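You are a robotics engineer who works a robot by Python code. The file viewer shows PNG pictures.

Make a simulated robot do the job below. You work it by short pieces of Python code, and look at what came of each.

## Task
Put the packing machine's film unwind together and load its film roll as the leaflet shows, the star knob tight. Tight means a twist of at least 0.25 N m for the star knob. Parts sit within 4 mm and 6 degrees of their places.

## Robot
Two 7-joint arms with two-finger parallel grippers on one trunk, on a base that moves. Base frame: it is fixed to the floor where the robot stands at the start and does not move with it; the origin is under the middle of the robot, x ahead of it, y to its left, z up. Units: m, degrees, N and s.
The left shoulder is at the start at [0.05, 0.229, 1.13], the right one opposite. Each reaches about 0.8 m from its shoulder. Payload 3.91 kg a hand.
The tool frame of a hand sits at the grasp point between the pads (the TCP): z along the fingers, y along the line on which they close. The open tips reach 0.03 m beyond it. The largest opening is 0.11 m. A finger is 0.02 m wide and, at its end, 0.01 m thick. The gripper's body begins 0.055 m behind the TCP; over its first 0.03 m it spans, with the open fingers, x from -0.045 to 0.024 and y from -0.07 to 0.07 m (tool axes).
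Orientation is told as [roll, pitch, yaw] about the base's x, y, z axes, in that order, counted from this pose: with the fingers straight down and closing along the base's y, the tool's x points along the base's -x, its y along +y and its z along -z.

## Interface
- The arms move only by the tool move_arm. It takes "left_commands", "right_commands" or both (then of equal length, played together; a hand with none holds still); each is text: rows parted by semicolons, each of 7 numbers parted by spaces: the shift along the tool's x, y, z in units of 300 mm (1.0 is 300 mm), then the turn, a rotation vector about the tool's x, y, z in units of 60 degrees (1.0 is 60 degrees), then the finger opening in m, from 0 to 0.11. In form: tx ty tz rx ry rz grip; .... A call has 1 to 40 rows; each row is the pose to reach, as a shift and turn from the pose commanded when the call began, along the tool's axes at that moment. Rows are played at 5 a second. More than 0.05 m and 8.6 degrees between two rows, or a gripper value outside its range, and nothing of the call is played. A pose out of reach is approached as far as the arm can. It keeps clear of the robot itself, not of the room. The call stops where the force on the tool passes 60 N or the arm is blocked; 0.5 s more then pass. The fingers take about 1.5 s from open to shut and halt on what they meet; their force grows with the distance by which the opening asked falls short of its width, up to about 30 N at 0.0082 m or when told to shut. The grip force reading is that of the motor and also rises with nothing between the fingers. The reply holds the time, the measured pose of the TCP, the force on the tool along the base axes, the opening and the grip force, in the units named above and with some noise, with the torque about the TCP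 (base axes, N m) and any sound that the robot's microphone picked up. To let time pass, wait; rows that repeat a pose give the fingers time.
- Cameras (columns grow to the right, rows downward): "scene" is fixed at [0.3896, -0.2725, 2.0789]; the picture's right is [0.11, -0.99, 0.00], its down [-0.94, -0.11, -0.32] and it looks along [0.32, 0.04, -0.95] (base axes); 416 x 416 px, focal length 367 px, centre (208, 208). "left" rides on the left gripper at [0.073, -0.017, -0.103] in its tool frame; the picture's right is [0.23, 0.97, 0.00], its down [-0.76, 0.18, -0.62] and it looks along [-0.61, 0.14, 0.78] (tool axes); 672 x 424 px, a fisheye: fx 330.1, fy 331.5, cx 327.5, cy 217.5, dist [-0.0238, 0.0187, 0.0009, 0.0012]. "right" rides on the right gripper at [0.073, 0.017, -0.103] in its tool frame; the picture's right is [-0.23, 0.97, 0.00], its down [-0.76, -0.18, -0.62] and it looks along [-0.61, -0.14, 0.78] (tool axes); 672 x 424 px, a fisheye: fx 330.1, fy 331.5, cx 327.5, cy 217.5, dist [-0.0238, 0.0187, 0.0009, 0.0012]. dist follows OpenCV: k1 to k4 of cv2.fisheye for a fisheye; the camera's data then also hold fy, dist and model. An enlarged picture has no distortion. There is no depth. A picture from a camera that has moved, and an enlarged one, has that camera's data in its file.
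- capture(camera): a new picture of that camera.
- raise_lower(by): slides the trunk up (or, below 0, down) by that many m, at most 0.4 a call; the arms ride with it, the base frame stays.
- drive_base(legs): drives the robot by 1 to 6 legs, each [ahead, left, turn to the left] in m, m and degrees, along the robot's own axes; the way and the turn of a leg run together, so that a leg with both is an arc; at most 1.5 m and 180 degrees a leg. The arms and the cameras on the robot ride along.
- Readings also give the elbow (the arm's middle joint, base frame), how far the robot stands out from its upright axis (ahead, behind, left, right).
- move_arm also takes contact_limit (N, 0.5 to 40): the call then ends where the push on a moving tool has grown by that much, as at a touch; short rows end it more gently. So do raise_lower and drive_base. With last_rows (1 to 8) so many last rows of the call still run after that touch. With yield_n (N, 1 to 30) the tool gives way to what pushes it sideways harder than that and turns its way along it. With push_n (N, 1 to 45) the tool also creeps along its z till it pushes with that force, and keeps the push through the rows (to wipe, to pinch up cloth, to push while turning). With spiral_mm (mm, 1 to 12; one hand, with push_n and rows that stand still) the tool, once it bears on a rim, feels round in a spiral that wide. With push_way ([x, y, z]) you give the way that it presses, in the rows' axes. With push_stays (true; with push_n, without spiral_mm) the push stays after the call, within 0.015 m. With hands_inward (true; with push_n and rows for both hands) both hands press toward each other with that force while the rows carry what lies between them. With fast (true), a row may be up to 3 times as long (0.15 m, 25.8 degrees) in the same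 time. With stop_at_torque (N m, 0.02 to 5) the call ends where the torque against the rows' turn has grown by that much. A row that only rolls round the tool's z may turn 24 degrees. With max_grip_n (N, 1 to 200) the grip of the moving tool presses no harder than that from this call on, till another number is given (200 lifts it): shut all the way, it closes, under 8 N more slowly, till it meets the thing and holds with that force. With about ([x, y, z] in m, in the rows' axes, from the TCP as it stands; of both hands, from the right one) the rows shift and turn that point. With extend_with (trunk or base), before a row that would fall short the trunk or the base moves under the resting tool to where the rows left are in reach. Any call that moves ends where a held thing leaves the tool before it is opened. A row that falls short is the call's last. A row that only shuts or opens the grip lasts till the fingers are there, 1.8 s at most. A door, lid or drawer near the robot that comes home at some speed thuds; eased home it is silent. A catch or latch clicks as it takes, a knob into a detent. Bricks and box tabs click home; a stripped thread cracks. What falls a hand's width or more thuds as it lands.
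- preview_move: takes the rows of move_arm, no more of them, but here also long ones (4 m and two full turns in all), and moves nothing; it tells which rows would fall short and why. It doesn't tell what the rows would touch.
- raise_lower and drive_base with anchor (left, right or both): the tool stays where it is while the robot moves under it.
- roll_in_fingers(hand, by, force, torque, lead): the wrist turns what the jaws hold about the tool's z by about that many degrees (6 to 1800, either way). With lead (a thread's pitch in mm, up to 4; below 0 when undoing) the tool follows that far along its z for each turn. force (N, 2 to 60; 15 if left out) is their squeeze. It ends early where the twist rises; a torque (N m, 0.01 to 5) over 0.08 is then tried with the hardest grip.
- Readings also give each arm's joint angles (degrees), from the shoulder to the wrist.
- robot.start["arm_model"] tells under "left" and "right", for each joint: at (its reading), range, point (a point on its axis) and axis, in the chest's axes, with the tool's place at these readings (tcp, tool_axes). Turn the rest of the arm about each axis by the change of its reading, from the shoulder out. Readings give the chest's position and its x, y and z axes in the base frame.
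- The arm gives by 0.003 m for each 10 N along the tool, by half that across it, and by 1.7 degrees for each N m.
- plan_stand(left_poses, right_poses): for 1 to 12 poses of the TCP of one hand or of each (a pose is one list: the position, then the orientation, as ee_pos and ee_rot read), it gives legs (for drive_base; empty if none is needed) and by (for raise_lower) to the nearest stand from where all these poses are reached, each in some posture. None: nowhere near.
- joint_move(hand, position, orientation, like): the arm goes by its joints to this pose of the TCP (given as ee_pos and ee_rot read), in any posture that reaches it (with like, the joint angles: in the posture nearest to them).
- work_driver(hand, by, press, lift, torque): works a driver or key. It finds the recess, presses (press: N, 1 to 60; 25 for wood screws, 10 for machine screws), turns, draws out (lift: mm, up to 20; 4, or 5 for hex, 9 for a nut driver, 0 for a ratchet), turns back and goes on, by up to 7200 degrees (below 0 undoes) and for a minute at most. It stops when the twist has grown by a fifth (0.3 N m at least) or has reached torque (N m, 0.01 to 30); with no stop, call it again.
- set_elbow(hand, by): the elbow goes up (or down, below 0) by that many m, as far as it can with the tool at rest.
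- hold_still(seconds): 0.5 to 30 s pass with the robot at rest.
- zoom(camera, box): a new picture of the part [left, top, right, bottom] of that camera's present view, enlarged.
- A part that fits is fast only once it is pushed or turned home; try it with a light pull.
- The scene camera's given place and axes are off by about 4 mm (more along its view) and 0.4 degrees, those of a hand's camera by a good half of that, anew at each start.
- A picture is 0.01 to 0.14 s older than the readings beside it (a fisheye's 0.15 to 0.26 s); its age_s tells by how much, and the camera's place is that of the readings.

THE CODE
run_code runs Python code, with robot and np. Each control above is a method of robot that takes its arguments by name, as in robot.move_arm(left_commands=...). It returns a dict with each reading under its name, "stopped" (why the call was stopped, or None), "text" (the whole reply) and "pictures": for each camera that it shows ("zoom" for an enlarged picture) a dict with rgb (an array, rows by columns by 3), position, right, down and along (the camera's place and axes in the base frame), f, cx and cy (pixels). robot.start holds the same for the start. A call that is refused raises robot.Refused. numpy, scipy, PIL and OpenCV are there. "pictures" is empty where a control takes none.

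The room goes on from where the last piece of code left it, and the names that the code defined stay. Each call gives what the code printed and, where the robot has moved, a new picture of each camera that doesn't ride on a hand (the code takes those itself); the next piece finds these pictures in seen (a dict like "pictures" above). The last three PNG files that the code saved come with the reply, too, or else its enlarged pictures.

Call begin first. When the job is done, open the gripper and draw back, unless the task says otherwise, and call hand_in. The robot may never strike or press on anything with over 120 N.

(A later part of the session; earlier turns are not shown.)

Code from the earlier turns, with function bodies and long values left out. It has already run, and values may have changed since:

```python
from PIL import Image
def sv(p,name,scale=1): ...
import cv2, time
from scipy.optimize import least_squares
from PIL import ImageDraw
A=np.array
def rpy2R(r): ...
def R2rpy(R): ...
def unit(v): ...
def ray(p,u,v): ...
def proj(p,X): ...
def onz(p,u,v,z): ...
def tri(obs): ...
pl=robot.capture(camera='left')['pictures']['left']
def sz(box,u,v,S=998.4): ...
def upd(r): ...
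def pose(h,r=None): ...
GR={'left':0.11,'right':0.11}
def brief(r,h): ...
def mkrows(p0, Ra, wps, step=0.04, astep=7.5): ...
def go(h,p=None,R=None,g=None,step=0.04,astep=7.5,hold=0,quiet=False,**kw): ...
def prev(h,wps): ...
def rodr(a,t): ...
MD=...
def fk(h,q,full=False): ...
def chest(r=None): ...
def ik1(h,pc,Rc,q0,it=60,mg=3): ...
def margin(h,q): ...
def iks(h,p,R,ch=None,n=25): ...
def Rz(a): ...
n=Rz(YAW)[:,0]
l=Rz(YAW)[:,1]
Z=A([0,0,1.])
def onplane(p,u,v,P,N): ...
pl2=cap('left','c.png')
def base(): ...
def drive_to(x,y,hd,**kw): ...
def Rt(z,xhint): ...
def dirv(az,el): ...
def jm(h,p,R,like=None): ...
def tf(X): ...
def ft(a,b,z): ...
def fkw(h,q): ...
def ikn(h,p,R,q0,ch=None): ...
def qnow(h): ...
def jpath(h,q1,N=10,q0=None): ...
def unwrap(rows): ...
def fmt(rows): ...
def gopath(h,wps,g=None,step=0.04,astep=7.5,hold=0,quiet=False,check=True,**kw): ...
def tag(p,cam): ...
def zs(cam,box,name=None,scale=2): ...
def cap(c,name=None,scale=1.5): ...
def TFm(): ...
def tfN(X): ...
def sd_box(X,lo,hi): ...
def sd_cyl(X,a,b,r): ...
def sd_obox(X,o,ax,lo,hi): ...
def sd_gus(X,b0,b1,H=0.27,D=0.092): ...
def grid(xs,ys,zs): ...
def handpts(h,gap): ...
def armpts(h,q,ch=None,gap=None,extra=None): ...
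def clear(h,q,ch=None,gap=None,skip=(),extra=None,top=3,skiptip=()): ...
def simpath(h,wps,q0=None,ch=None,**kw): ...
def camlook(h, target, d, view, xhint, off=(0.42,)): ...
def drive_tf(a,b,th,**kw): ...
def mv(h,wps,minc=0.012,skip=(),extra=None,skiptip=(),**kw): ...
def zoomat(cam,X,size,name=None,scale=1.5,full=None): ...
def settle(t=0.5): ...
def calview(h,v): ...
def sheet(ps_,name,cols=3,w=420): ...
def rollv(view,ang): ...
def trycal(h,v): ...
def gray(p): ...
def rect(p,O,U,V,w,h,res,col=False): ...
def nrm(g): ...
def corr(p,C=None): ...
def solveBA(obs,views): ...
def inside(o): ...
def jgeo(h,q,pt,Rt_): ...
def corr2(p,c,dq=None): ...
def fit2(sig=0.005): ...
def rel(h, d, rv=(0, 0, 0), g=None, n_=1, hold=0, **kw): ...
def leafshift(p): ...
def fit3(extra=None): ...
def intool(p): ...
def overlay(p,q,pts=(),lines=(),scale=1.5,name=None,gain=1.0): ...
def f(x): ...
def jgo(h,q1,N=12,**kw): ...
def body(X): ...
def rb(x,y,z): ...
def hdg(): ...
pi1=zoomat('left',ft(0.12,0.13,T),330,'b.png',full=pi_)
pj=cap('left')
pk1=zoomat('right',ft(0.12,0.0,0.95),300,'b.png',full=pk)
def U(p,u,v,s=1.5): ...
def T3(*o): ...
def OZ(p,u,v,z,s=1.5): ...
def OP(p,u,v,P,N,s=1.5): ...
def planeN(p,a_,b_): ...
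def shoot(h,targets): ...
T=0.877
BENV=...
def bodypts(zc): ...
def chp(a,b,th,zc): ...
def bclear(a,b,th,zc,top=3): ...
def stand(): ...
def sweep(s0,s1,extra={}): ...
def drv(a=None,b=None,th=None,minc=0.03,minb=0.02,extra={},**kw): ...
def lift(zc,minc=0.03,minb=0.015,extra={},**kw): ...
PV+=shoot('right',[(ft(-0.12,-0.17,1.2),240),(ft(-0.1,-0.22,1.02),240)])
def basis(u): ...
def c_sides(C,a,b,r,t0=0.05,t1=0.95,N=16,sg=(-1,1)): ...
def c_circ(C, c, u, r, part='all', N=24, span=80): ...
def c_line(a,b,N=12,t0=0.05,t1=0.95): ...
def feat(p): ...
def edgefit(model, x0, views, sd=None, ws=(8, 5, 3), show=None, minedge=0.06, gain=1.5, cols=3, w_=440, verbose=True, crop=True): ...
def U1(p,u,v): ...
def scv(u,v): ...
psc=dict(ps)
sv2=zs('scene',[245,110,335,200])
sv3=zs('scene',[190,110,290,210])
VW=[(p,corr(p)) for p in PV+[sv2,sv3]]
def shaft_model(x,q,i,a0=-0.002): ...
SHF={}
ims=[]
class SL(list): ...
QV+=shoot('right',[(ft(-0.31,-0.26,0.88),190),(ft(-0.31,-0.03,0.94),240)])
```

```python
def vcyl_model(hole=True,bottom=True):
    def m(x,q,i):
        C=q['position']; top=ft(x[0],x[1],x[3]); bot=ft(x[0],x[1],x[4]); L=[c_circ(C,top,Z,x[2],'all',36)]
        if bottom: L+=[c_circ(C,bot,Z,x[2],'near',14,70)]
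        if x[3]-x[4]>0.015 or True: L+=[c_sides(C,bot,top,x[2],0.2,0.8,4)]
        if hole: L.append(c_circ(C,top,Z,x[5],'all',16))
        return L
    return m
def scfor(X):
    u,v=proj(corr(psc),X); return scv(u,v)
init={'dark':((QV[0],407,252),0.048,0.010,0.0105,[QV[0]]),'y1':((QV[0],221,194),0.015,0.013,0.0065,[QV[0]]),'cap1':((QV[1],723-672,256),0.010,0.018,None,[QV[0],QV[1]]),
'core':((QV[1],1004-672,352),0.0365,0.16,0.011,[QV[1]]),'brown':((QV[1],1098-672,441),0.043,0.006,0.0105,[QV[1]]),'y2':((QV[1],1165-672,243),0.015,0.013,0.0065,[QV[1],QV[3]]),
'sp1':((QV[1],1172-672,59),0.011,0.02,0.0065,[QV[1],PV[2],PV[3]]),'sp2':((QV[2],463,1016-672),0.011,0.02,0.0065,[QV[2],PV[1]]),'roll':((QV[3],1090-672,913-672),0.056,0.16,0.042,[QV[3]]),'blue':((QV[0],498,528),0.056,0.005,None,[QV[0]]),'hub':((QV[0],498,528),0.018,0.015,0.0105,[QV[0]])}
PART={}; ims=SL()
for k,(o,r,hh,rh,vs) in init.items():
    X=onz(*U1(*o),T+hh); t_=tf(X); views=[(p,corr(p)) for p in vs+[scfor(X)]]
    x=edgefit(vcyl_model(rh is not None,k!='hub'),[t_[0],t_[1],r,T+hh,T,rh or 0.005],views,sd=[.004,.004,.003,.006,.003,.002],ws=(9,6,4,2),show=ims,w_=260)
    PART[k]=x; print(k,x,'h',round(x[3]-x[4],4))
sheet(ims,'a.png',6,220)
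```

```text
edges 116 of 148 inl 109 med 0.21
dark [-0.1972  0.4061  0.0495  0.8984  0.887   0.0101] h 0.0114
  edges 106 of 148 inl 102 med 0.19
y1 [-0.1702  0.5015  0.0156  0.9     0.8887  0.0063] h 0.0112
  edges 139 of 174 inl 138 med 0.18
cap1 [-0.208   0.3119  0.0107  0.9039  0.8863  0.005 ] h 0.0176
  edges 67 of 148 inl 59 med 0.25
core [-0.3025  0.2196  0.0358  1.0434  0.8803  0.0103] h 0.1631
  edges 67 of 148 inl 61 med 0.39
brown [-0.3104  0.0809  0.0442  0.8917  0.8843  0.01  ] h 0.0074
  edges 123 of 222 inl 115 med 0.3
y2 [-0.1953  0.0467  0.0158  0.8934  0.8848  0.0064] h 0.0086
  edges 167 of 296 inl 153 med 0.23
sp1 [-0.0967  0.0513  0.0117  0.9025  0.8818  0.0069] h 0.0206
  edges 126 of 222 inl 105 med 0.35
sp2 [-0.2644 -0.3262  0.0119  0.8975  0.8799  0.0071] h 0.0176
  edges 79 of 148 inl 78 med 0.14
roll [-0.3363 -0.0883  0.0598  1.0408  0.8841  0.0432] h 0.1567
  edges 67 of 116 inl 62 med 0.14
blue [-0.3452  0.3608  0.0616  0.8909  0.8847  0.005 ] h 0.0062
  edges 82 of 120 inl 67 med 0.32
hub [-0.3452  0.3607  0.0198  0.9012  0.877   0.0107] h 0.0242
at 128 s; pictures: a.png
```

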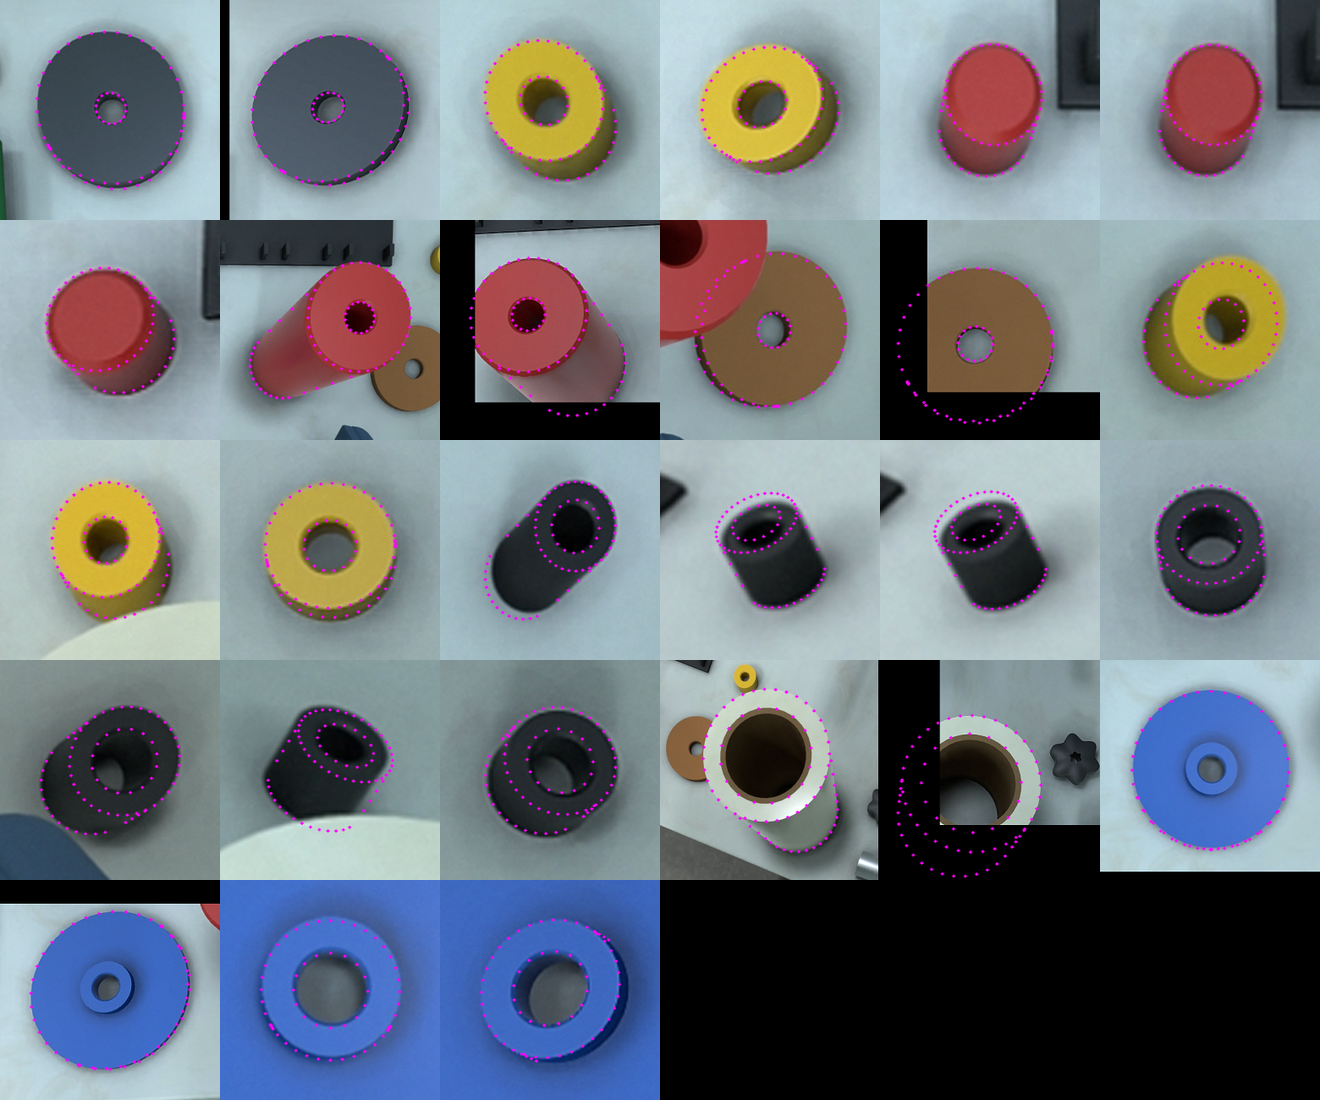

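```python
T=0.880
print('BR',tri([U1(PV[2],343,408),U1(PV[3],779-672,1032-672),U1(scv(172,184),*proj(scv(172,184),onz(psc,172.5,184,T)))]))
print('BR z',tf(onz(*U1(PV[2],343,408),T)),'BL',tf(onz(*U1(QV[0],176,73),T)))
X,e=tri([U1(PV[2],49,52),U1(psc,13,124.5)]); print('TL',tf(X),e)
print('prop',OZ(pi1,527,465,T),OZ(pi1,200,447,T),OZ(pk1,432,462,T),'prop top',OP(pk1,291,424,ft(0.1,0.128,1),l))
q=intool(pj)
for uv in [(160,356),(818,448),(105,465),(860,541),(120,483),(850,552)]:
    o,d=ray(q,uv[0]/1.5,uv[1]/1.5); print(uv,o+d*(-0.055-o[2])/d[2],o+d*(0.021-o[0])/d[0],o+d*(0.024-o[0])/d[0])
# look at the left gripper from below with the right camera
mv('left',(ft(-0.36,0.16,1.30),Rt(dirv(-50,0),n+Z*0.5)))
mv('right',[camlook('right',ft(-0.42,0.22,1.30),0.40,dirv(108,-2),Z)]); settle()
pg=zoomat('right',ft(-0.43,0.24,1.30),280,'a.png'); gl=pose('left')
sg=zoomat('scene',ft(-0.43,0.24,1.30),140,'b.png',2.4)
```

```text
BR (array([ 0.8625, -0.0901,  0.8868]), [0.2, 0.7, 0.7])
BR z [-0.0503  0.1202  0.88  ] BL [-0.0982  0.528   0.88  ]
TL [0.0458 0.5449 1.1461] [1.3, 1.3]
prop [0.1387 0.134  0.88  ] [0.1127 0.3536 0.88  ] [0.1204 0.2189 0.88  ] prop top [0.0775 0.128  1.1067]
(160, 356) [ 0.0219 -0.057  -0.055 ] [ 0.021  -0.0576 -0.0542] [ 0.024  -0.0554 -0.0568]
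(818, 448) [ 0.024   0.0539 -0.055 ] [ 0.021   0.0584 -0.0523] [ 0.024   0.0539 -0.055 ]
(105, 465) [-0.0183 -0.0843 -0.055 ] [ 0.021  -0.0563 -0.0742] [ 0.024  -0.0541 -0.0757]
(860, 541) [-0.0163  0.1144 -0.055 ] [ 0.021   0.0584 -0.0737] [ 0.024   0.0539 -0.0752]
(120, 483) [-0.0248 -0.0827 -0.055 ] [ 0.021  -0.0529 -0.0759] [ 0.024  -0.051  -0.0773]
(850, 552) [-0.0233  0.117  -0.055 ] [ 0.021   0.0542 -0.0755] [ 0.024   0.05   -0.0769]
[131.0] left pos[0.554, -0.0895, 1.2985] rot[89.9, 30.1, -139.9] F[-0.1, 0.2, -0.1] M[0.01, -0.01, 0.02] gap0.1101 gf0.1 q[76.6, 79.3, -68.1, 127.3, -33.4, 14.1, 7.4] el[0.1875, 0.2228, 1.2507] stop=None left joints allow a turn about the tool's z of: [210.0, -230.0]
   tf [-0.3595  0.161   1.2985] clear [(0.1978, 'core', 'finger'), (0.2186, 's1', 'tip')]
[134.1] right pos[0.5641, -0.3141, 1.2718] rot[-175.9, 74.5, 107.7] F[-0.1, 0.0, 0.5] M[0.01, -0.03, -0.01] gap0.1102 gf0.1 q[43.7, 43.3, -38.1, 111.2, -28.6, 45.1, -69.6] el[0.4361, -0.7102, 1.1067] stop=None right joints allow a turn about the tool's z of: [310.0, -130.0]
   tf [-0.3856 -0.0623  1.2718] clear [(0.1072, 's1', 'finger'), (0.117, 'main', 'wrist')]
at 135 s; pictures: scene, a.png, b.png
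```

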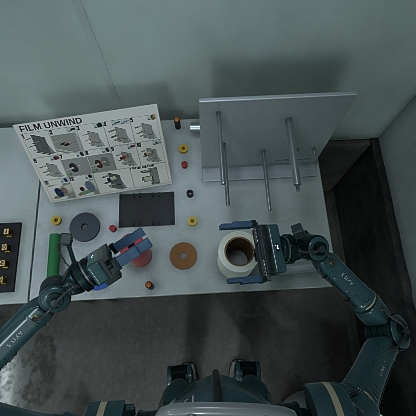

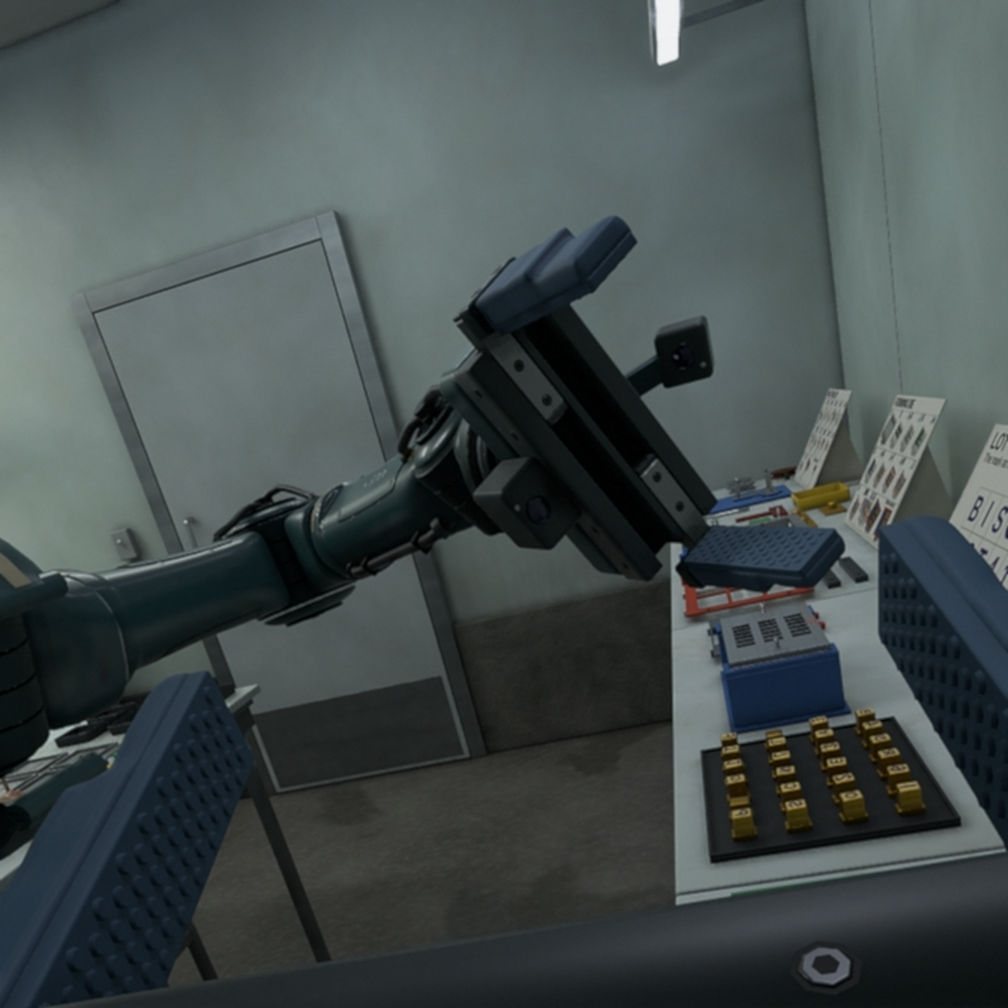

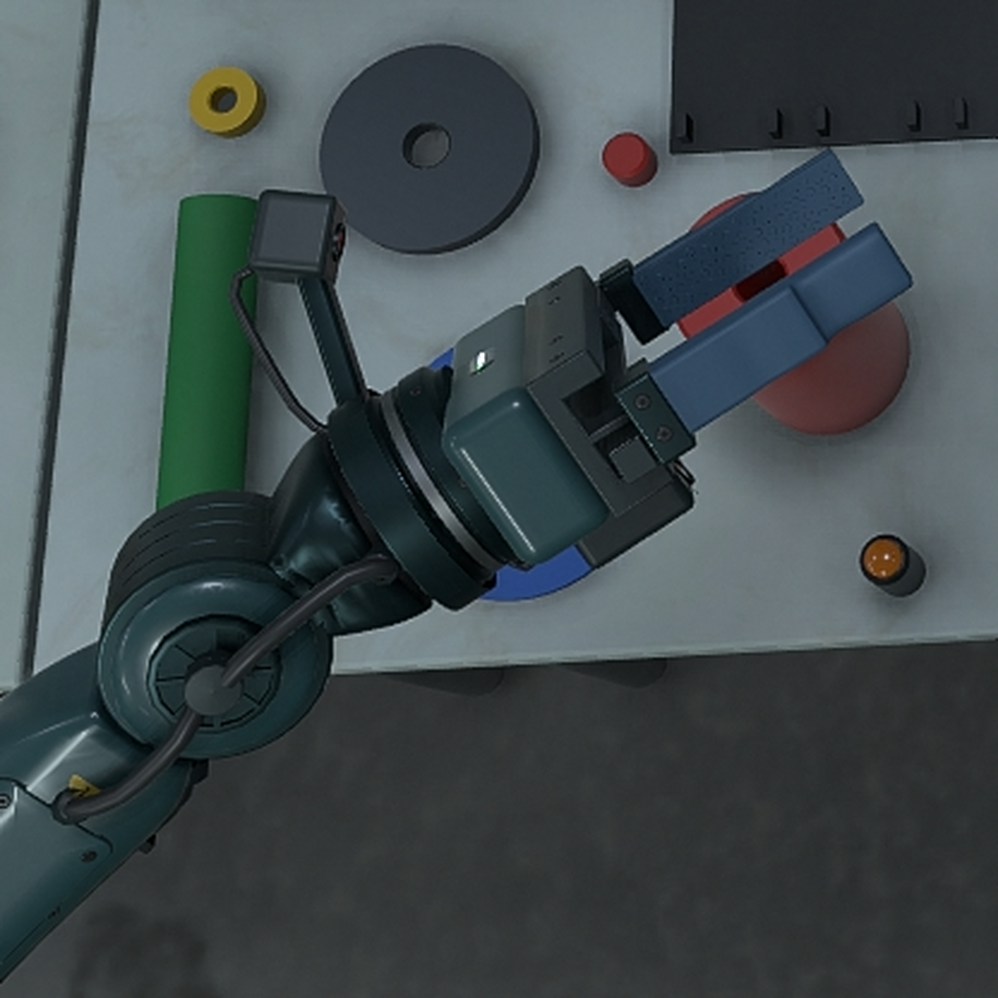

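```python
from functools import lru_cache
@lru_cache(None)
def handpts(h,gap):
    P=[];Rr=[];N=[]
    def add(p,r,nm): p=A(p,float).reshape(-1,3); P.append(p); Rr.extend([r]*len(p)); N.extend([nm]*len(p))
    for s in (-1,1):
        add(grid([-0.008,0.008],[s*(gap/2+0.002),s*(gap/2+0.008)],[0.028,0.02,0.011]),0.002,'tip')
        add(grid([-0.006,0.006],[s*(gap/2+0.004),s*(gap/2+0.011)],[0,-0.012,-0.025,-0.037,-0.05]),0.0045,'finger')
    add(grid([-0.021,0.021],np.linspace(-0.053,0.053,9),[-0.058,-0.075,-0.092,-0.105]),0.003,'body')
    add(grid([0],[-0.047,0.047],[-0.064,-0.085,-0.1]),0.009,'body')
    add(grid([-0.04],[-0.008,0.008],[-0.06,-0.075,-0.092]),0.005,'plug')
    add([[0,0,-0.125],[0,0,-0.145]],0.039,'flange')
    s=-1 if h=='left' else 1
    add([[0.081,s*0.019,-0.113]],0.022,'cam'); add([[0.055,s*0.012,-0.128]],0.012,'stalk')
    return np.vstack(P),A(Rr),N
def armpts(h,q,ch=None,gap=None,extra=None):
    cp,cR=ch or chest(); p,R,P,AX=fk(h,A(q,float),True); gap=GR[h] if gap is None else gap
    hp,hr,hn=handpts(h,round(float(gap),3)); pts=[hp@R.T+p]; rr=list(hr); nm=list(hn)
    if extra is not None: pts.append(A(extra[0])@R.T+p); rr+=[extra[1]]*len(extra[0]); nm+=['held']*len(extra[0])
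    S_,E,W=P[1],P[3],P[5]
    pts.append([W,W+AX[5]*0.022,W-AX[5]*0.022]); rr+=[0.043,0.036,0.036]; nm+=['wrist']*3
    E2=W+unit(P[4]-W)*0.30
    pts.append(W+(E2-W)*np.linspace(0.1,0.9,13)[:,None]); rr+=[0.042]*13; nm+=['fore']*13
    pts.append([E,E+AX[3]*0.025,E-AX[3]*0.025]); rr+=[0.056,0.045,0.045]; nm+=['elbow']*3
    pts.append(S_+(E-S_)*np.linspace(0,0.85,9)[:,None]); rr+=[0.07]+[0.05]*8; nm+=['upper']*9
    return np.vstack(pts)@cR.T+cp,A(rr),nm
LB=A([-0.0503,0.117,T]); lu=unit(A([-0.0982,0.531,T])-LB); lv=A([0.096,0.129,1.145])-LB; lv=unit(lv-(lv@lu)*lu); lw=np.cross(lu,lv); lh=unit(np.cross(lu,Z))
def sd_prop(X):
    Y=(X-LB)@A([lu,lh,Z]).T
    d1=(Y[...,1:]-A([0.19,0]))@unit([0.228,0.19-0.128]); d2=(Y[...,1:])@unit([-0.265,0.146])
    return np.maximum(sd_box(Y,[-0.005,0,0],[0.42,0.19,0.23]),np.maximum(d1,d2))
def sd_gus(X,b0,b1,H=0.30,D=0.102):
    nn=unit([H,0,D-0.009]); return np.maximum(sd_box(X,[0.0,b0,T],[D,b1,0.889+H]),(X-A([D,0,0.889]))@nn)
AXD=dirv(9.13,0); ax_t=TFm().T@AXD
SHT={'s1':A([-0.2077,-0.0422,1.2412]),'s2':A([-0.2077,-0.0626,1.0705]),'s3':A([-0.2077,-0.1928,1.0103]),'main':A([-0.2013,-0.2376,1.1904])}
def vc(a,b,r,h): return lambda X:sd_cyl(X,[a,b,T],[a,b,T+h],r)
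def hc(k,r,a0=None): 
    t=SHT[k]; a0=t[0] if a0 is None else a0
    return lambda X:sd_cyl(X,t+ax_t*(a0-t[0]),t+ax_t*(-t[0]),r)
ENV={'table':lambda X:sd_box(X,[-0.437,-0.414,T-0.11],[0.21,2.5,T]),
'wall':lambda X:0.243-X[...,0],'rwall':lambda X:X[...,1]+0.76,
'plate':lambda X:sd_box(X,[-0.003,-0.397,T],[0.010,0.006,1.291]),'foot':lambda X:sd_box(X,[-0.054,-0.397,T],[0.106,0.006,0.89]),
'gusL':lambda X:sd_gus(X,-0.028,-0.016),'gusR':lambda X:sd_gus(X,-0.376,-0.364),
'leaf':lambda X:sd_obox(X,LB,[lu,lv,lw],[-0.003,0,-0.004],[0.42,0.305,0.004]),'prop':sd_prop,
's1':hc('s1',0.006),'s2':hc('s2',0.006),'s3':hc('s3',0.006),'main':hc('main',0.010,-0.217),
'core':vc(-0.3025,0.2196,0.037,0.164),'roll':vc(-0.3363,-0.0883,0.06,0.161),
'sens1':vc(-0.404,0.188,0.01,0.055),'sens2':vc(0.175,0.086,0.01,0.055),
'gray2':lambda X:sd_cyl(X,[0.162,0.039,T+0.016],[0.154,-0.119,T+0.016],0.017),
'gray1':lambda X:sd_cyl(X,[-0.366,-0.204,T+0.016],[-0.366,-0.366,T+0.016],0.017),
'green':lambda X:sd_cyl(X,[-0.38,0.498,T+0.016],[-0.22,0.498,T+0.016],0.018),
'knob':vc(-0.288,-0.207,0.026,0.03),'rack':lambda X:sd_box(X,[-0.2,0.105,T],[-0.083,0.299,T+0.02]),
'y3':vc(0.080,0.069,0.016,0.012),'cap2':vc(0.013,0.067,0.011,0.018),'sp1':vc(-0.0967,0.0513,0.012,0.02),'y2':vc(-0.195,0.047,0.016,0.012),
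'sp2':vc(-0.2644,-0.3262,0.012,0.02),'sp3':vc(0.1454,-0.198,0.012,0.02),'cap3':vc(0.175,0.249,0.011,0.018),'cap1':vc(-0.208,0.312,0.011,0.018),'y1':vc(-0.17,0.5015,0.016,0.012),
'dark':vc(-0.197,0.406,0.05,0.012),'blue':vc(-0.345,0.361,0.062,0.018),'brown':vc(-0.310,0.081,0.045,0.007)}
def drawarm(p,h,scale,name):
    q=corr(p); X,rr,nm=armpts(h,qnow(h)); im=Image.fromarray(np.clip(p['rgb']*1.5,0,255).astype(np.uint8)).resize((int(p['rgb'].shape[1]*scale),)*2); d=ImageDraw.Draw(im)
    for x_,r_ in zip(X,rr):
        z=(x_-q['position'])@q['along']; u,v=proj(q,x_)*scale; s=r_*q['f']/z*scale; d.ellipse([u-s,v-s,u+s,v+s],outline=(255,255,0))
    im.save(name)
drawarm(sg,'left',2.4,'a.png'); drawarm(zs('scene',[210,200,416,406]),'right',2.4,'b.png')
t0=time.time(); [clear('left',qnow('left')) for i in range(20)]; print((time.time()-t0)/20)
```

```text
0.003391742706298828
at 135 s; pictures: a.png, b.png
```

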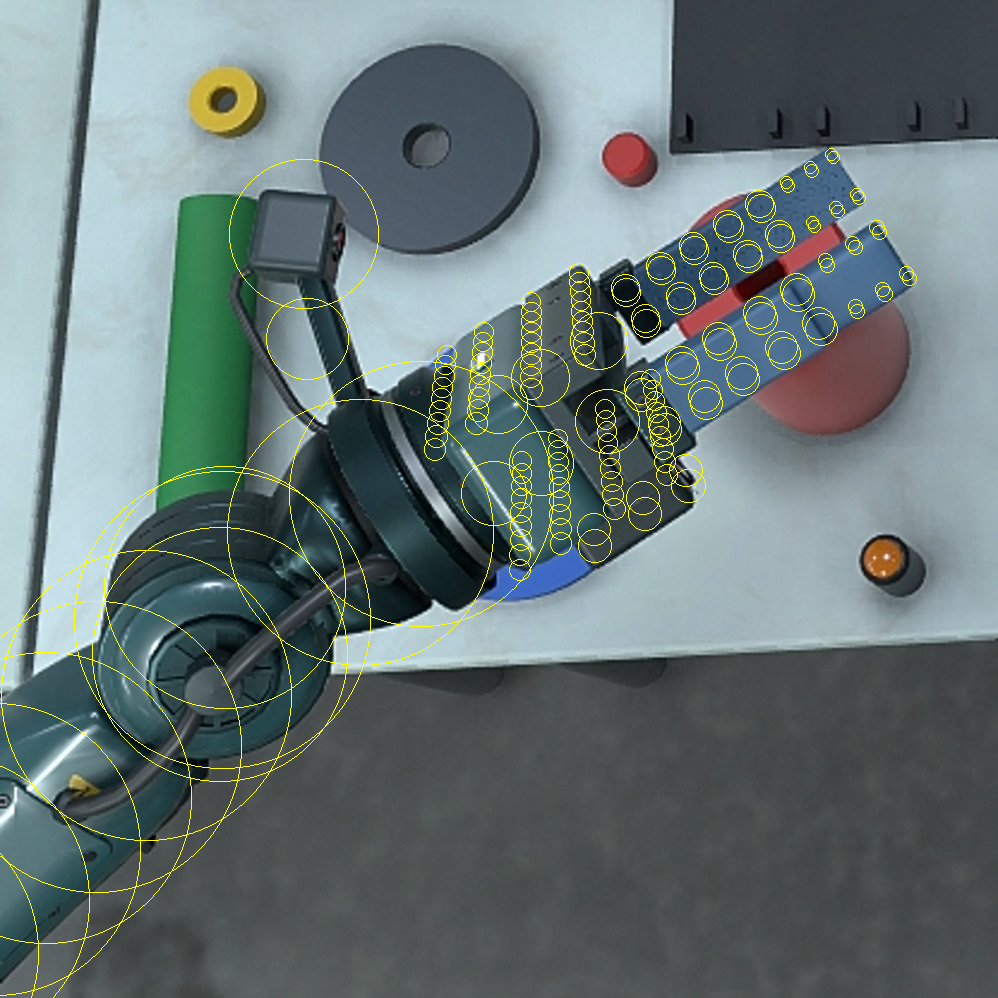

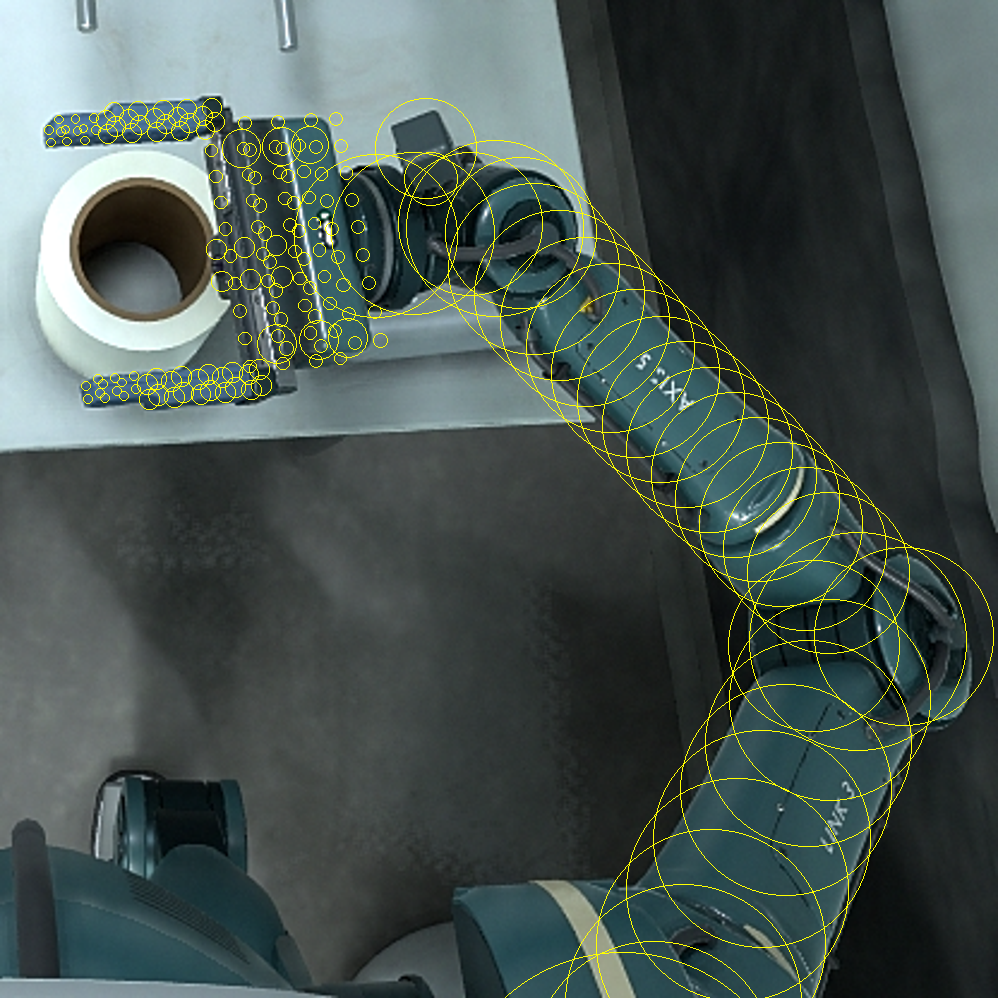

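```python
def optgrasp(h,G,gap,skip,x0,cap_=0.03,bcap=0.025,axis=None,fixstand=None,gzr=(0.005,0.02),it=40,keys=None,extra_res=None,jm_=10,zc_r=(1.0,1.275),ytol=1.0):
    G=A(G,float); rg=MD[h]['rg']; ks=[k for k in (keys or ENV) if k not in skip and k in ENV]
    bk={**{k:ENV[k] for k in('core','roll','sens1','main','s1','s2') if k in ENV and k not in skip},**BENV}
    _,_,nm=armpts(h,np.zeros(7),(np.zeros(3),np.eye(3)),gap); tipm=A([x in('tip','finger') for x in nm]); M=TFm(); cache={}
    def fun(x,info=False):
        st=x[:4]*A([1,1,100,1]) if fixstand is None else A(fixstand); q=x[4:]*100; ch=chp(*st)
        X,rr,_=armpts(h,q,ch,gap); X=tfN(X); p,R=fk(h,q); p=tfN(ch[1]@p+ch[0]); R=M.T@ch[1]@R
        if G.ndim==2:
            u=unit(G[1]-G[0]); c=p+R[:,2]*np.mean(gzr); Gc=G[0]+u*np.clip((c-G[0])@u,0,np.linalg.norm(G[1]-G[0]))
        else: Gc=G
        g=R.T@(Gc-p); r=[5*g[0],5*g[1],5*(max(0,g[2]-gzr[1])+min(0,g[2]-gzr[0])),ytol*R[2,1]]
        if axis is not None: r.append(R[:,1]@axis)
        cl=[]
        for k in ks:
            d=ENV[k](X)-rr
            if k=='table': r.append(5*min(0,d[tipm].min()-0.002)); d=np.where(tipm,1,d)
            if k in('foot','rack','y3','cap2','sp1','gray2','sens2'): d=np.where(tipm,d+0.018,d)
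            v=np.minimum(0,d-cap_); r.append(np.sign(v.min())*(v**4).sum()**0.25); cl.append((round(float(d.min()),4),k,nm[d.argmin()]))
        key=tuple(st)
        if key not in cache:
            P,br,bn=bodypts(st[3]); Y=P@Rz(st[2]).T+A([st[0],st[1],0]); cache[key]=A([(f(Y)-br).min() for f in bk.values()])
        r+=list(3*np.minimum(0,cache[key]-bcap))
        lo=rg[:,0]+jm_; lo[3]=max(lo[3],18); r+=list(0.003*np.minimum(0,q-lo))+list(0.003*np.maximum(0,q-rg[:,1]+jm_))
        r+=[3*min(0,st[3]-zc_r[0]),3*max(0,st[3]-zc_r[1])]
        if extra_res: r+=list(extra_res(p,R,q,st))
        if info: return dict(st=st.round(3),q=q.round(1),p=p,R=R,g=g,cl=sorted(cl)[:4],body=(round(cache[key].min(),3),list(bk)[cache[key].argmin()]),z=R[:,2].round(2),x=R[:,0].round(2))
        return A(r)
    x=np.r_[A(x0[:4])/A([1,1,100,1]),A(x0[4:])/100]
    s=least_squares(fun,x,max_nfev=it,diff_step=None,x_scale=1.0,method='trf'); d=fun(s.x,True); d['cost']=round(float(np.sqrt(2*s.cost)),4); return d
def seeds(h,st,p,R,n=3):
    o=iks(h,ft(*p),TFm()@R,chp(*st),n=10)
    if o: return [x[1] for x in o[:n]]
    return [ikn(h,ft(*p),TFm()@R,[90,20,-90,30,-80,50,0],chp(*st))[0]]
def showg(d): print(d['cost'],'st',d['st'],'q',d['q'],'z',d['z'],'x',d['x'],'g',d['g'].round(3),d['cl'],d['body'])
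KB=['table','wall','rwall','plate','foot','gusL','gusR','leaf','prop','s1','s2','s3','main','core','roll']
G=[0.1454,-0.198,T+0.012]; t0=time.time(); RES=[]
for h,st,zd in [('right',[-0.52,-0.35,10,1.12],dirv(80,-35)),('right',[-0.56,-0.22,35,1.12],dirv(80,-35)),('right',[-0.62,0.25,60,1.2],dirv(-80,-40)),('left',[-0.62,0.15,-60,1.2],dirv(-80,-40)),('left',[-0.52,0.0,-10,1.15],dirv(-80,-40))]:
    R=Rt(zd,Z); q=ikn(h,ft(*G)-TFm()@zd*0.018,TFm()@R,[90,20,-90,30,-40,60,-30],chp(*st))[0]
    d=optgrasp(h,G,0.04,(),np.r_[st,q],keys=KB); RES.append((h,d)); print(h,end=' '); showg(d)
print(time.time()-t0)
```

```text
right 0.0193 st [-0.49  -0.428 28.116  1.125] q [ 78.2  26.9 -88.1  49.  -44.3  50.6 -71.2] z [-0.12  0.81 -0.58] x [-0.08  0.57  0.81] g [-0.001 -0.     0.021] [(0.0193, 'gusR', 'fore'), (0.0226, 'table', 'plug'), (0.0256, 'wall', 'body'), (0.0275, 'foot', 'tip')] (np.float64(0.025), 'rwall')
right 0.0527 st [-0.579 -0.21  44.853  1.02 ] q [ 80.3  79.9 -82.9  61.5 -29.7  69.4 -81.9] z [-0.07  0.88 -0.48] x [-0.04  0.47  0.88] g [-0.001 -0.     0.023] [(-0.003, 'gusR', 'fore'), (0.0123, 'table', 'plug'), (0.0138, 'plate', 'fore'), (0.0201, 'foot', 'body')] (np.float64(0.022), 'legR')
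right 0.0591 st [-0.621  0.111 89.833  1.149] q [ -55.7   86.6  -97.3   40.5 -156.8  -48.5 -105.3] z [-0.   -0.72 -0.7 ] x [-0.   -0.7   0.72] g [-0.     0.     0.023] [(-0.0082, 'gusL', 'fore'), (0.0079, 'plate', 'fore'), (0.0171, 'prop', 'fore'), (0.0277, 'foot', 'tip')] (np.float64(0.021), 'apron')
left 0.0469 st [ -0.61    0.045 -64.45    1.152] q [ 74.   69.5 -97.3  41.3 -19.8  59.1 -90.6] z [-0.13 -0.78 -0.61] x [-0.1  -0.6   0.79] g [-0.001  0.     0.022] [(-0.0006, 'gusL', 'fore'), (0.01, 'prop', 'fore'), (0.0175, 'plate', 'fore'), (0.0222, 'leaf', 'fore')] (np.float64(0.024), 'top')
left 0.0493 st [ -0.578   0.003 -42.967   1.141] q [  81.8   42.1 -102.8   35.   -24.6   60.3  -86.3] z [-0.12 -0.77 -0.63] x [-0.1  -0.62  0.78] g [-0.001  0.     0.022] [(-0.001, 'gusL', 'fore'), (0.0087, 'prop', 'fore'), (0.0166, 'plate', 'fore'), (0.0206, 'leaf', 'fore')] (np.float64(0.024), 'top')
7.988747835159302
at 135 s; pictures: none, as the robot has not moved
```

```python
t0=time.time(); d0=RES[0][1]; OPT={}
for th in (0,10,20):
    for zc in (1.10,1.18,1.26):
        d=optgrasp('right',G,0.04,(),np.r_[-0.52,-0.37,th,zc,d0['q']],keys=KB,extra_res=lambda p,R,q,st:[0.01*(st[2]-th),2*(st[3]-zc)],it=30); OPT[th,zc]=d; showg(d)
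print(time.time()-t0)
```

```text
0.0951 st [-0.591 -0.347  1.26   1.101] q [  85.1  -19.3 -117.2   22.4 -108.5   24.2   47.9] z [ 0.79  0.34 -0.52] x [0.48 0.2  0.86] g [-0.001 -0.     0.023] [(-0.0349, 'plate', 'flange'), (0.0067, 'foot', 'plug'), (0.0167, 'table', 'plug'), (0.0248, 's3', 'flange')] (np.float64(0.023), 'roll')
0.439 st [-0.205 -0.316 -1.476  1.157] q [  79.9   22.2 -106.4  102.3  -54.2   22.5  -57.7] z [-0.18  0.84 -0.51] x [-0.1   0.5   0.86] g [-0.005  0.     0.022] [(0.0106, 'wall', 'wrist'), (0.0191, 'table', 'plug'), (0.0269, 'foot', 'body'), (0.0406, 'gusR', 'body')] (np.float64(-0.079), 'apron')
0.092 st [-0.523 -0.342  0.414  1.26 ] q [  64.8  -16.1 -104.1   29.4   17.4  -26.  -100.7] z [ 0.78  0.32 -0.53] x [0.49 0.2  0.85] g [-0.002 -0.     0.022] [(-0.0338, 'plate', 'flange'), (0.0082, 'foot', 'plug'), (0.0182, 'table', 'plug'), (0.0217, 's3', 'flange')] (np.float64(0.024), 'legR')
0.0675 st [-0.519 -0.403 13.443  1.105] q [ 78.5   2.9 -84.9  24.9 -40.   51.1 -76.4] z [ 0.07  0.87 -0.49] x [0.04 0.49 0.87] g [-0.001 -0.     0.023] [(-0.0063, 'gusR', 'fore'), (0.0139, 'table', 'plug'), (0.0171, 'plate', 'fore'), (0.021, 'foot', 'plug')] (np.float64(0.019), 'roll')
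0.0698 st [-0.501 -0.389 11.401  1.169] q [  80.1    1.5 -115.2   28.4   -7.7   43.1  -86.2] z [ 0.09  0.84 -0.54] x [0.06 0.53 0.84] g [-0.     0.     0.024] [(-0.0118, 'gusR', 'fore'), (0.0131, 'plate', 'fore'), (0.0187, 'table', 'plug'), (0.0204, 'foot', 'plug')] (np.float64(0.016), 'top')
0.1027 st [-0.511 -0.374 13.781  1.248] q [ 66.2   2.9 -87.4  21.2 -35.8  41.2 -86. ] z [ 0.17  0.82 -0.54] x [0.11 0.53 0.84] g [-0.001 -0.     0.026] [(-0.018, 'gusR', 'fore'), (-0.0042, 'plate', 'fore'), (0.0153, 'foot', 'plug'), (0.0203, 'table', 'plug')] (np.float64(0.012), 'top')
0.0309 st [-0.494 -0.412 20.704  1.101] q [ 79.9  18.5 -87.8  44.5 -42.9  50.  -70.4] z [-0.05  0.84 -0.54] x [-0.03  0.54  0.84] g [-0.001 -0.     0.022] [(0.0084, 'gusR', 'fore'), (0.0186, 'table', 'plug'), (0.0255, 'foot', 'body'), (0.0344, 'wall', 'body')] (np.float64(0.024), 'roll')
0.0436 st [-0.51  -0.404 20.927  1.178] q [ 70.7  12.  -81.3  27.6 -39.4  52.2 -85.8] z [-0.02  0.87 -0.5 ] x [-0.01  0.5   0.87] g [-0.001  0.     0.022] [(0.0026, 'gusR', 'fore'), (0.0144, 'table', 'plug'), (0.0219, 'foot', 'body'), (0.0292, 'plate', 'fore')] (np.float64(0.022), 'top')
0.0694 st [-0.516 -0.397 22.321  1.255] q [ 66.9  11.3 -92.1  24.4 -30.   42.7 -87.8] z [ 0.08  0.82 -0.57] x [0.06 0.56 0.82] g [-0.001 -0.     0.024] [(-0.0097, 'gusR', 'fore'), (0.0095, 'plate', 'fore'), (0.0222, 'table', 'plug'), (0.0232, 'foot', 'plug')] (np.float64(0.017), 'top')
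7.977750301361084
at 135 s; pictures: none, as the robot has not moved
```

```python
def trials(G,gap,skip,cases,keys,**kw):
    out=[]
    for h,st,zd,xh in cases:
        R=Rt(zd,xh); Gc=A(G) if A(G).ndim==1 else A(G)[0]
        q=ikn(h,ft(*Gc)-TFm()@zd*0.015,TFm()@R,[100,20,-90,30,-70,60,0],chp(*st))[0]
        d=optgrasp(h,G,gap,skip,np.r_[st,q],keys=keys,it=30,**kw); d['h']=h; out.append(d); print(h,end=' '); showg(d)
    return out
t0=time.time()
print('sens2'); O_s2=trials([0.175,0.086,T+0.035],0.035,(),[('left',[-0.53,-0.1,0,1.2],dirv(0,-30),Z),('right',[-0.53,0.3,0,1.2],dirv(0,-30),Z),('left',[-0.56,-0.1,-30,1.25],dirv(0,-60),Z),('right',[-0.58,0.25,45,1.25],dirv(0,-60),Z)],KB+['gray2','y3','cap2'])
print('cap3'); O_c3=trials([0.175,0.249,T+0.011],0.04,(),[('right',[-0.53,0.25,10,1.2],dirv(70,-40),Z),('right',[-0.6,0.15,50,1.2],dirv(70,-40),Z),('right',[-0.6,0.3,60,1.25],dirv(20,-70),Z)],KB+['gray2'])
print('gray2'); O_g2=trials([[0.1615,0.028,T+0.016],[0.156,-0.08,T+0.016]],0.05,(),[('left',[-0.55,0.0,-20,1.2],dirv(-80,-60),Z),('right',[-0.58,0.3,45,1.2],dirv(-80,-60),Z),('left',[-0.58,0.0,-50,1.25],dirv(-80,-70),Z)],KB,axis=unit([0.008,0.158,0]),gzr=(0.005,0.018))
print(time.time()-t0)
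```

```text
sens2
left 0.0533 st [-0.523 -0.102 -6.754  1.264] q [  89.    23.2 -135.5   67.9 -139.9   42.   110.5] z [ 0.72  0.18 -0.67] x [0.65 0.16 0.74] g [-0.    -0.002  0.01 ] [(0.0038, 'prop', 'body'), (0.005, 'plate', 'wrist'), (0.0222, 'gusL', 'wrist'), (0.0251, 'leaf', 'fore')] (np.float64(0.024), 'top')
right 0.0628 st [-0.584  0.293 -6.472  1.168] q [  91.4   10.9 -135.7   47.4 -148.3    8.6   98.7] z [ 0.86  0.15 -0.49] x [0.49 0.08 0.87] g [-0.    -0.002  0.021] [(0.0008, 'prop', 'body'), (0.0043, 'plate', 'wrist'), (0.0232, 'y3', 'plug'), (0.0247, 'gusL', 'body')] (np.float64(0.025), 'legL')
left 0.0108 st [ -0.578  -0.195 -36.91    1.265] q [  88.2   68.8 -122.7   55.   -87.6   55.8   73.2] z [ 0.2   0.21 -0.96] x [0.67 0.68 0.29] g [-0.   -0.    0.02] [(0.0219, 'prop', 'body'), (0.0287, 'wall', 'body'), (0.029, 'leaf', 'fore'), (0.0296, 'gusL', 'fore')] (np.float64(0.025), 'apron')
right 0.0583 st [-0.616  0.412 44.774  1.265] q [  84.4   89.7 -139.    59.5 -125.8   -8.9   63.6] z [ 0.74  0.14 -0.66] x [0.65 0.12 0.75] g [-0.    -0.002  0.007] [(0.0016, 'prop', 'body'), (0.0085, 'plate', 'fore'), (0.0242, 'leaf', 'wrist'), (0.0267, 'gusL', 'body')] (np.float64(0.042), 'legL')
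cap3
right 0.0726 st [-0.568  0.204 27.588  1.174] q [ 74.4  26.4 -71.3  14.4 -59.1  71.6 -86.5] z [ 0.01  0.7  -0.71] x [0.01 0.71 0.7 ] g [-0.002 -0.     0.022] [(-0.0006, 'prop', 'body'), (0.0058, 'plate', 'fore'), (0.0121, 'wall', 'body'), (0.0122, 'leaf', 'fore')] (np.float64(0.025), 'legL')
right 0.0682 st [-0.599  0.291 48.727  1.162] q [ 61.3  71.2 -79.6  32.  -27.3  75.4 -99.7] z [-0.02  0.78 -0.63] x [-0.02  0.63  0.78] g [-0.002 -0.     0.022] [(-0.0003, 'prop', 'body'), (0.0084, 'wall', 'body'), (0.0142, 'plate', 'fore'), (0.0144, 'leaf', 'fore')] (np.float64(0.025), 'core')
right 0.0894 st [-0.629  0.323 70.049  1.276] q [  80.2   83.4 -138.5   38.2  -42.7   55.4   61.9] z [ 0.04 -0.05 -1.  ] x [ 0.64 -0.77  0.07] g [ 0.    -0.     0.023] [(-0.033, 'leaf', 'fore'), (0.0007, 'prop', 'fore'), (0.0144, 'wall', 'body'), (0.0866, 'table', 'plug')] (np.float64(0.022), 'top')
gray2
left 0.0101 st [ -0.567  -0.071 -30.852   1.275] q [  76.4   36.6 -105.    31.4  -76.8   69.1  -68. ] z [ 0.    0.02 -1.  ] x [-0.05 -1.   -0.02] g [ 0.    -0.     0.018] [(0.0254, 'gusL', 'fore'), (0.0254, 'wall', 'body'), (0.0255, 'prop', 'fore'), (0.0303, 'plate', 'fore')] (np.float64(0.025), 'top')
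right 0.0103 st [-0.611  0.328 57.463  1.229] q [  80.7   85.2 -137.1   27.7  -42.1   65.8   83.4] z [-0.   -0.08 -1.  ] x [-0.05 -1.    0.08] g [-0.    -0.     0.018] [(0.0247, 'wall', 'body'), (0.0259, 'plate', 'fore'), (0.0271, 'leaf', 'fore'), (0.0288, 'prop', 'fore')] (np.float64(0.025), 'top')
left 0.0083 st [ -0.616   0.009 -61.551   1.253] q [  85.4   74.5 -122.7   47.6  -63.9   62.5  -64.3] z [ 0.  0. -1.] x [-0.05 -1.   -0.  ] g [ 0.    -0.     0.018] [(0.0256, 'wall', 'body'), (0.0258, 'gusL', 'body'), (0.029, 'leaf', 'fore'), (0.0345, 'prop', 'fore')] (np.float64(0.025), 'top')
9.439816951751709
at 135 s; pictures: none, as the robot has not moved
```

```python
t0=time.time()
print('ticket',tri([U1({**pl,'cam':'left','Rt':rpy2R(robot.start['left_ee_rot'])},747/1.5,309/1.5),U1({**pl2,'cam':'left','Rt':rpy2R(robot.start['left_ee_rot'])},715/1.5,261/1.5)]), tf(onz(pl2,715/1.5,261/1.5,T)),tf(onz(pl2,880/1.5,277/1.5,T)), tf(onz(pl2,903/1.5,424/1.5,1.145)),tf(onz(pl2,790/1.5,430/1.5,1.145)))
print('cap3'); O_c3b=trials([0.175,0.249,T+0.011],0.04,(),[('left',[-0.53,0.4,-10,1.2],dirv(-70,-40),Z),('left',[-0.6,0.45,-50,1.2],dirv(-70,-40),Z),('left',[-0.6,0.3,-50,1.25],dirv(-80,-50),Z),('left',[-0.56,-0.2,-30,1.2],dirv(85,-50),Z),('left',[-0.6,-0.15,-60,1.25],dirv(85,-50),Z),('right',[-0.6,0.85,50,1.25],dirv(-80,-45),Z)],KB+['gray2'])
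print('y3'); O_y3=trials([0.080,0.069,T+0.008],0.045,(),[('left',[-0.56,-0.1,-10,1.25],dirv(0,-35),Z),('left',[-0.56,-0.1,-20,1.25],dirv(0,-80),-l),('left',[-0.56,-0.1,-20,1.25],dirv(0,-80),n-l),('right',[-0.56,0.3,20,1.25],dirv(0,-80),n-l)],KB,gzr=(0.012,0.024))
print('cap2'); O_c2=trials([0.013,0.067,T+0.011],0.04,(),[('left',[-0.56,-0.1,-10,1.25],dirv(0,-40),Z),('left',[-0.56,-0.1,-20,1.25],dirv(0,-80),l-n),('left',[-0.56,-0.1,-20,1.25],dirv(0,-80),n-l),('right',[-0.56,0.3,20,1.25],dirv(0,-80),l-n)],KB)
print(time.time()-t0)
```

```text
ticket (array([0.7155, 0.6473, 0.8906]), [0.8, 0.8]) [-0.0743  0.8721  0.88  ] [-0.0913  1.2999  0.88  ] [0.0713 1.2848 1.145 ] [0.0681 0.9756 1.145 ]
cap3
left 0.1067 st [ -0.547   0.105 -22.197   1.276] q [  74.3   26.7 -100.7   17.9  -73.5   69.1  -64.4] z [ 0.02 -0.07 -1.  ] x [ 0.24 -0.97  0.07] g [ 0.    -0.002  0.022] [(-0.0398, 'leaf', 'fore'), (-0.0139, 'prop', 'fore'), (0.012, 'wall', 'body'), (0.0851, 'table', 'plug')] (np.float64(0.024), 'top')
left 0.0864 st [ -0.61    0.225 -57.621   1.275] q [  85.6   66.  -139.7   38.9  -37.1   55.6  -70.8] z [ 0.01 -0.11 -0.99] x [ 0.1  -0.99  0.11] g [ 0.    -0.001  0.023] [(-0.0269, 'leaf', 'fore'), (0.0085, 'prop', 'fore'), (0.0119, 'wall', 'body'), (0.084, 'table', 'plug')] (np.float64(0.02), 'top')
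left 0.0909 st [ -0.629   0.234 -73.235   1.272] q [  61.9   85.2 -114.9   36.6  -39.4   58.2  -74.8] z [ 0.01 -0.08 -1.  ] x [ 0.1  -0.99  0.08] g [ 0.    -0.001  0.023] [(-0.0306, 'leaf', 'fore'), (0.0042, 'prop', 'fore'), (0.0118, 'wall', 'body'), (0.0859, 'table', 'plug')] (np.float64(0.019), 'top')
left 0.0681 st [ -0.59   -0.18  -42.837   1.161] q [  77.9   60.4 -132.7   18.   -93.7   73.9  103.3] z [-0.03  0.78 -0.62] x [-0.02  0.62  0.78] g [-0.002 -0.     0.022] [(-0.0005, 'prop', 'body'), (0.0083, 'wall', 'body'), (0.0143, 'plate', 'fore'), (0.0145, 'leaf', 'fore')] (np.float64(0.025), 'top')
left 0.0686 st [ -0.626  -0.063 -78.303   1.181] q [ 145.4  109.6 -137.2   16.7 -154.2   77.8   97.6] z [-0.01  0.79 -0.62] x [-0.01  0.62  0.79] g [-0.002 -0.     0.022] [(-0.0014, 'prop', 'body'), (0.0097, 'wall', 'body'), (0.0132, 'leaf', 'fore'), (0.0162, 'plate', 'fore')] (np.float64(0.025), 'top')
right 0.1274 st [-0.631  0.629 66.149  1.247] q [ 160.9  110.7 -136.6   15.6 -144.5   60.2   62.1] z [ 0.19 -0.47 -0.86] x [ 0.32 -0.8   0.51] g [-0.001  0.     0.023] [(-0.0432, 'prop', 'fore'), (-0.0379, 'leaf', 'fore'), (0.0237, 'wall', 'body'), (0.0578, 'table', 'plug')] (np.float64(0.02), 'legL2')
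y3
left 0.0828 st [-0.591 -0.093 -9.362  1.213] q [  95.2   29.7 -137.    88.  -152.9   54.8  122.5] z [ 0.79  0.15 -0.59] x [0.58 0.11 0.81] g [-0.002 -0.     0.026] [(-0.0092, 'plate', 'body'), (0.0062, 'prop', 'body'), (0.0092, 'leaf', 'body'), (0.0121, 'gusL', 'body')] (np.float64(0.025), 'legR')
left 0.0263 st [ -0.554  -0.223 -24.804   1.275] q [  95.2   59.2 -137.4   66.1  -71.2   56.   -49.8] z [-0.02  0.08 -1.  ] x [ 0.26 -0.96 -0.09] g [-0.    -0.     0.024] [(0.0113, 'gusL', 'wrist'), (0.0174, 'prop', 'fore'), (0.0239, 'leaf', 'wrist'), (0.0284, 'plate', 'fore')] (np.float64(0.025), 'top')
left 0.0267 st [ -0.574  -0.151 -34.163   1.275] q [  84.1   55.8 -125.7   49.5  -67.2   75.9   -9.9] z [-0.26  0.17 -0.95] x [ 0.8  -0.51 -0.31] g [0.    0.    0.025] [(0.0132, 'gusL', 'body'), (0.0168, 'prop', 'body'), (0.0291, 'leaf', 'fore'), (0.0296, 'plate', 'fore')] (np.float64(0.025), 'top')
right 0.0759 st [-0.65   0.296 20.783  1.163] q [  94.4   57.6 -112.6   68.7  -91.8   52.1   27.6] z [ 0.39  0.05 -0.92] x [0.91 0.12 0.4 ] g [-0.001 -0.002  0.025] [(-0.0041, 'plate', 'wrist'), (0.0039, 'prop', 'body'), (0.0066, 'leaf', 'body'), (0.0179, 'gusL', 'wrist')] (np.float64(0.025), 'legL')
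cap2
left 0.031 st [ -0.606  -0.103 -10.105   1.212] q [  96.9   35.4 -137.1  100.3 -154.5   62.2  125.1] z [ 0.77  0.17 -0.62] x [0.6  0.13 0.79] g [-0.001 -0.001  0.022] [(0.0174, 'plate', 'body'), (0.0188, 'prop', 'finger'), (0.0224, 'leaf', 'finger'), (0.026, 'table', 'plug')] (np.float64(0.025), 'legR')
left 0.05 st [-0.619 -0.298 -7.06   1.239] q [  14.5   19.7   15.7   87.3 -154.3   58.4  166.2] z [ 0.76 -0.04 -0.65] x [-0.65  0.03 -0.76] g [0.001 0.002 0.024] [(0.0105, 'prop', 'finger'), (0.014, 'leaf', 'finger'), (0.0175, 'table', 'cam'), (0.0231, 'roll', 'elbow')] (np.float64(0.026), 'drum')
left 0.0578 st [ -0.579   0.096 -37.756   1.265] q [  87.6   51.6 -117.2   84.   -88.3   61.4   11. ] z [-0.    0.01 -1.  ] x [ 0.51 -0.86 -0.01] g [-0.001 -0.001  0.021] [(-0.0011, 'gusL', 'cam'), (0.0091, 'prop', 'plug'), (0.0111, 'leaf', 'plug'), (0.0147, 'plate', 'wrist')] (np.float64(0.025), 'apron')
right 0.0519 st [-0.624  0.389 24.397  1.166] q [ 82.9  74.8 -92.9  72.9 -90.   79.8 -95.5] z [ 0.01 -0.02 -1.  ] x [-0.47  0.88 -0.02] g [0.001 0.001 0.021] [(0.0062, 'leaf', 'cam'), (0.0074, 'plate', 'wrist'), (0.009, 'prop', 'body'), (0.0287, 'gusL', 'wrist')] (np.float64(0.03), 'legL2')
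13.395589113235474
at 135 s; pictures: none, as the robot has not moved
```

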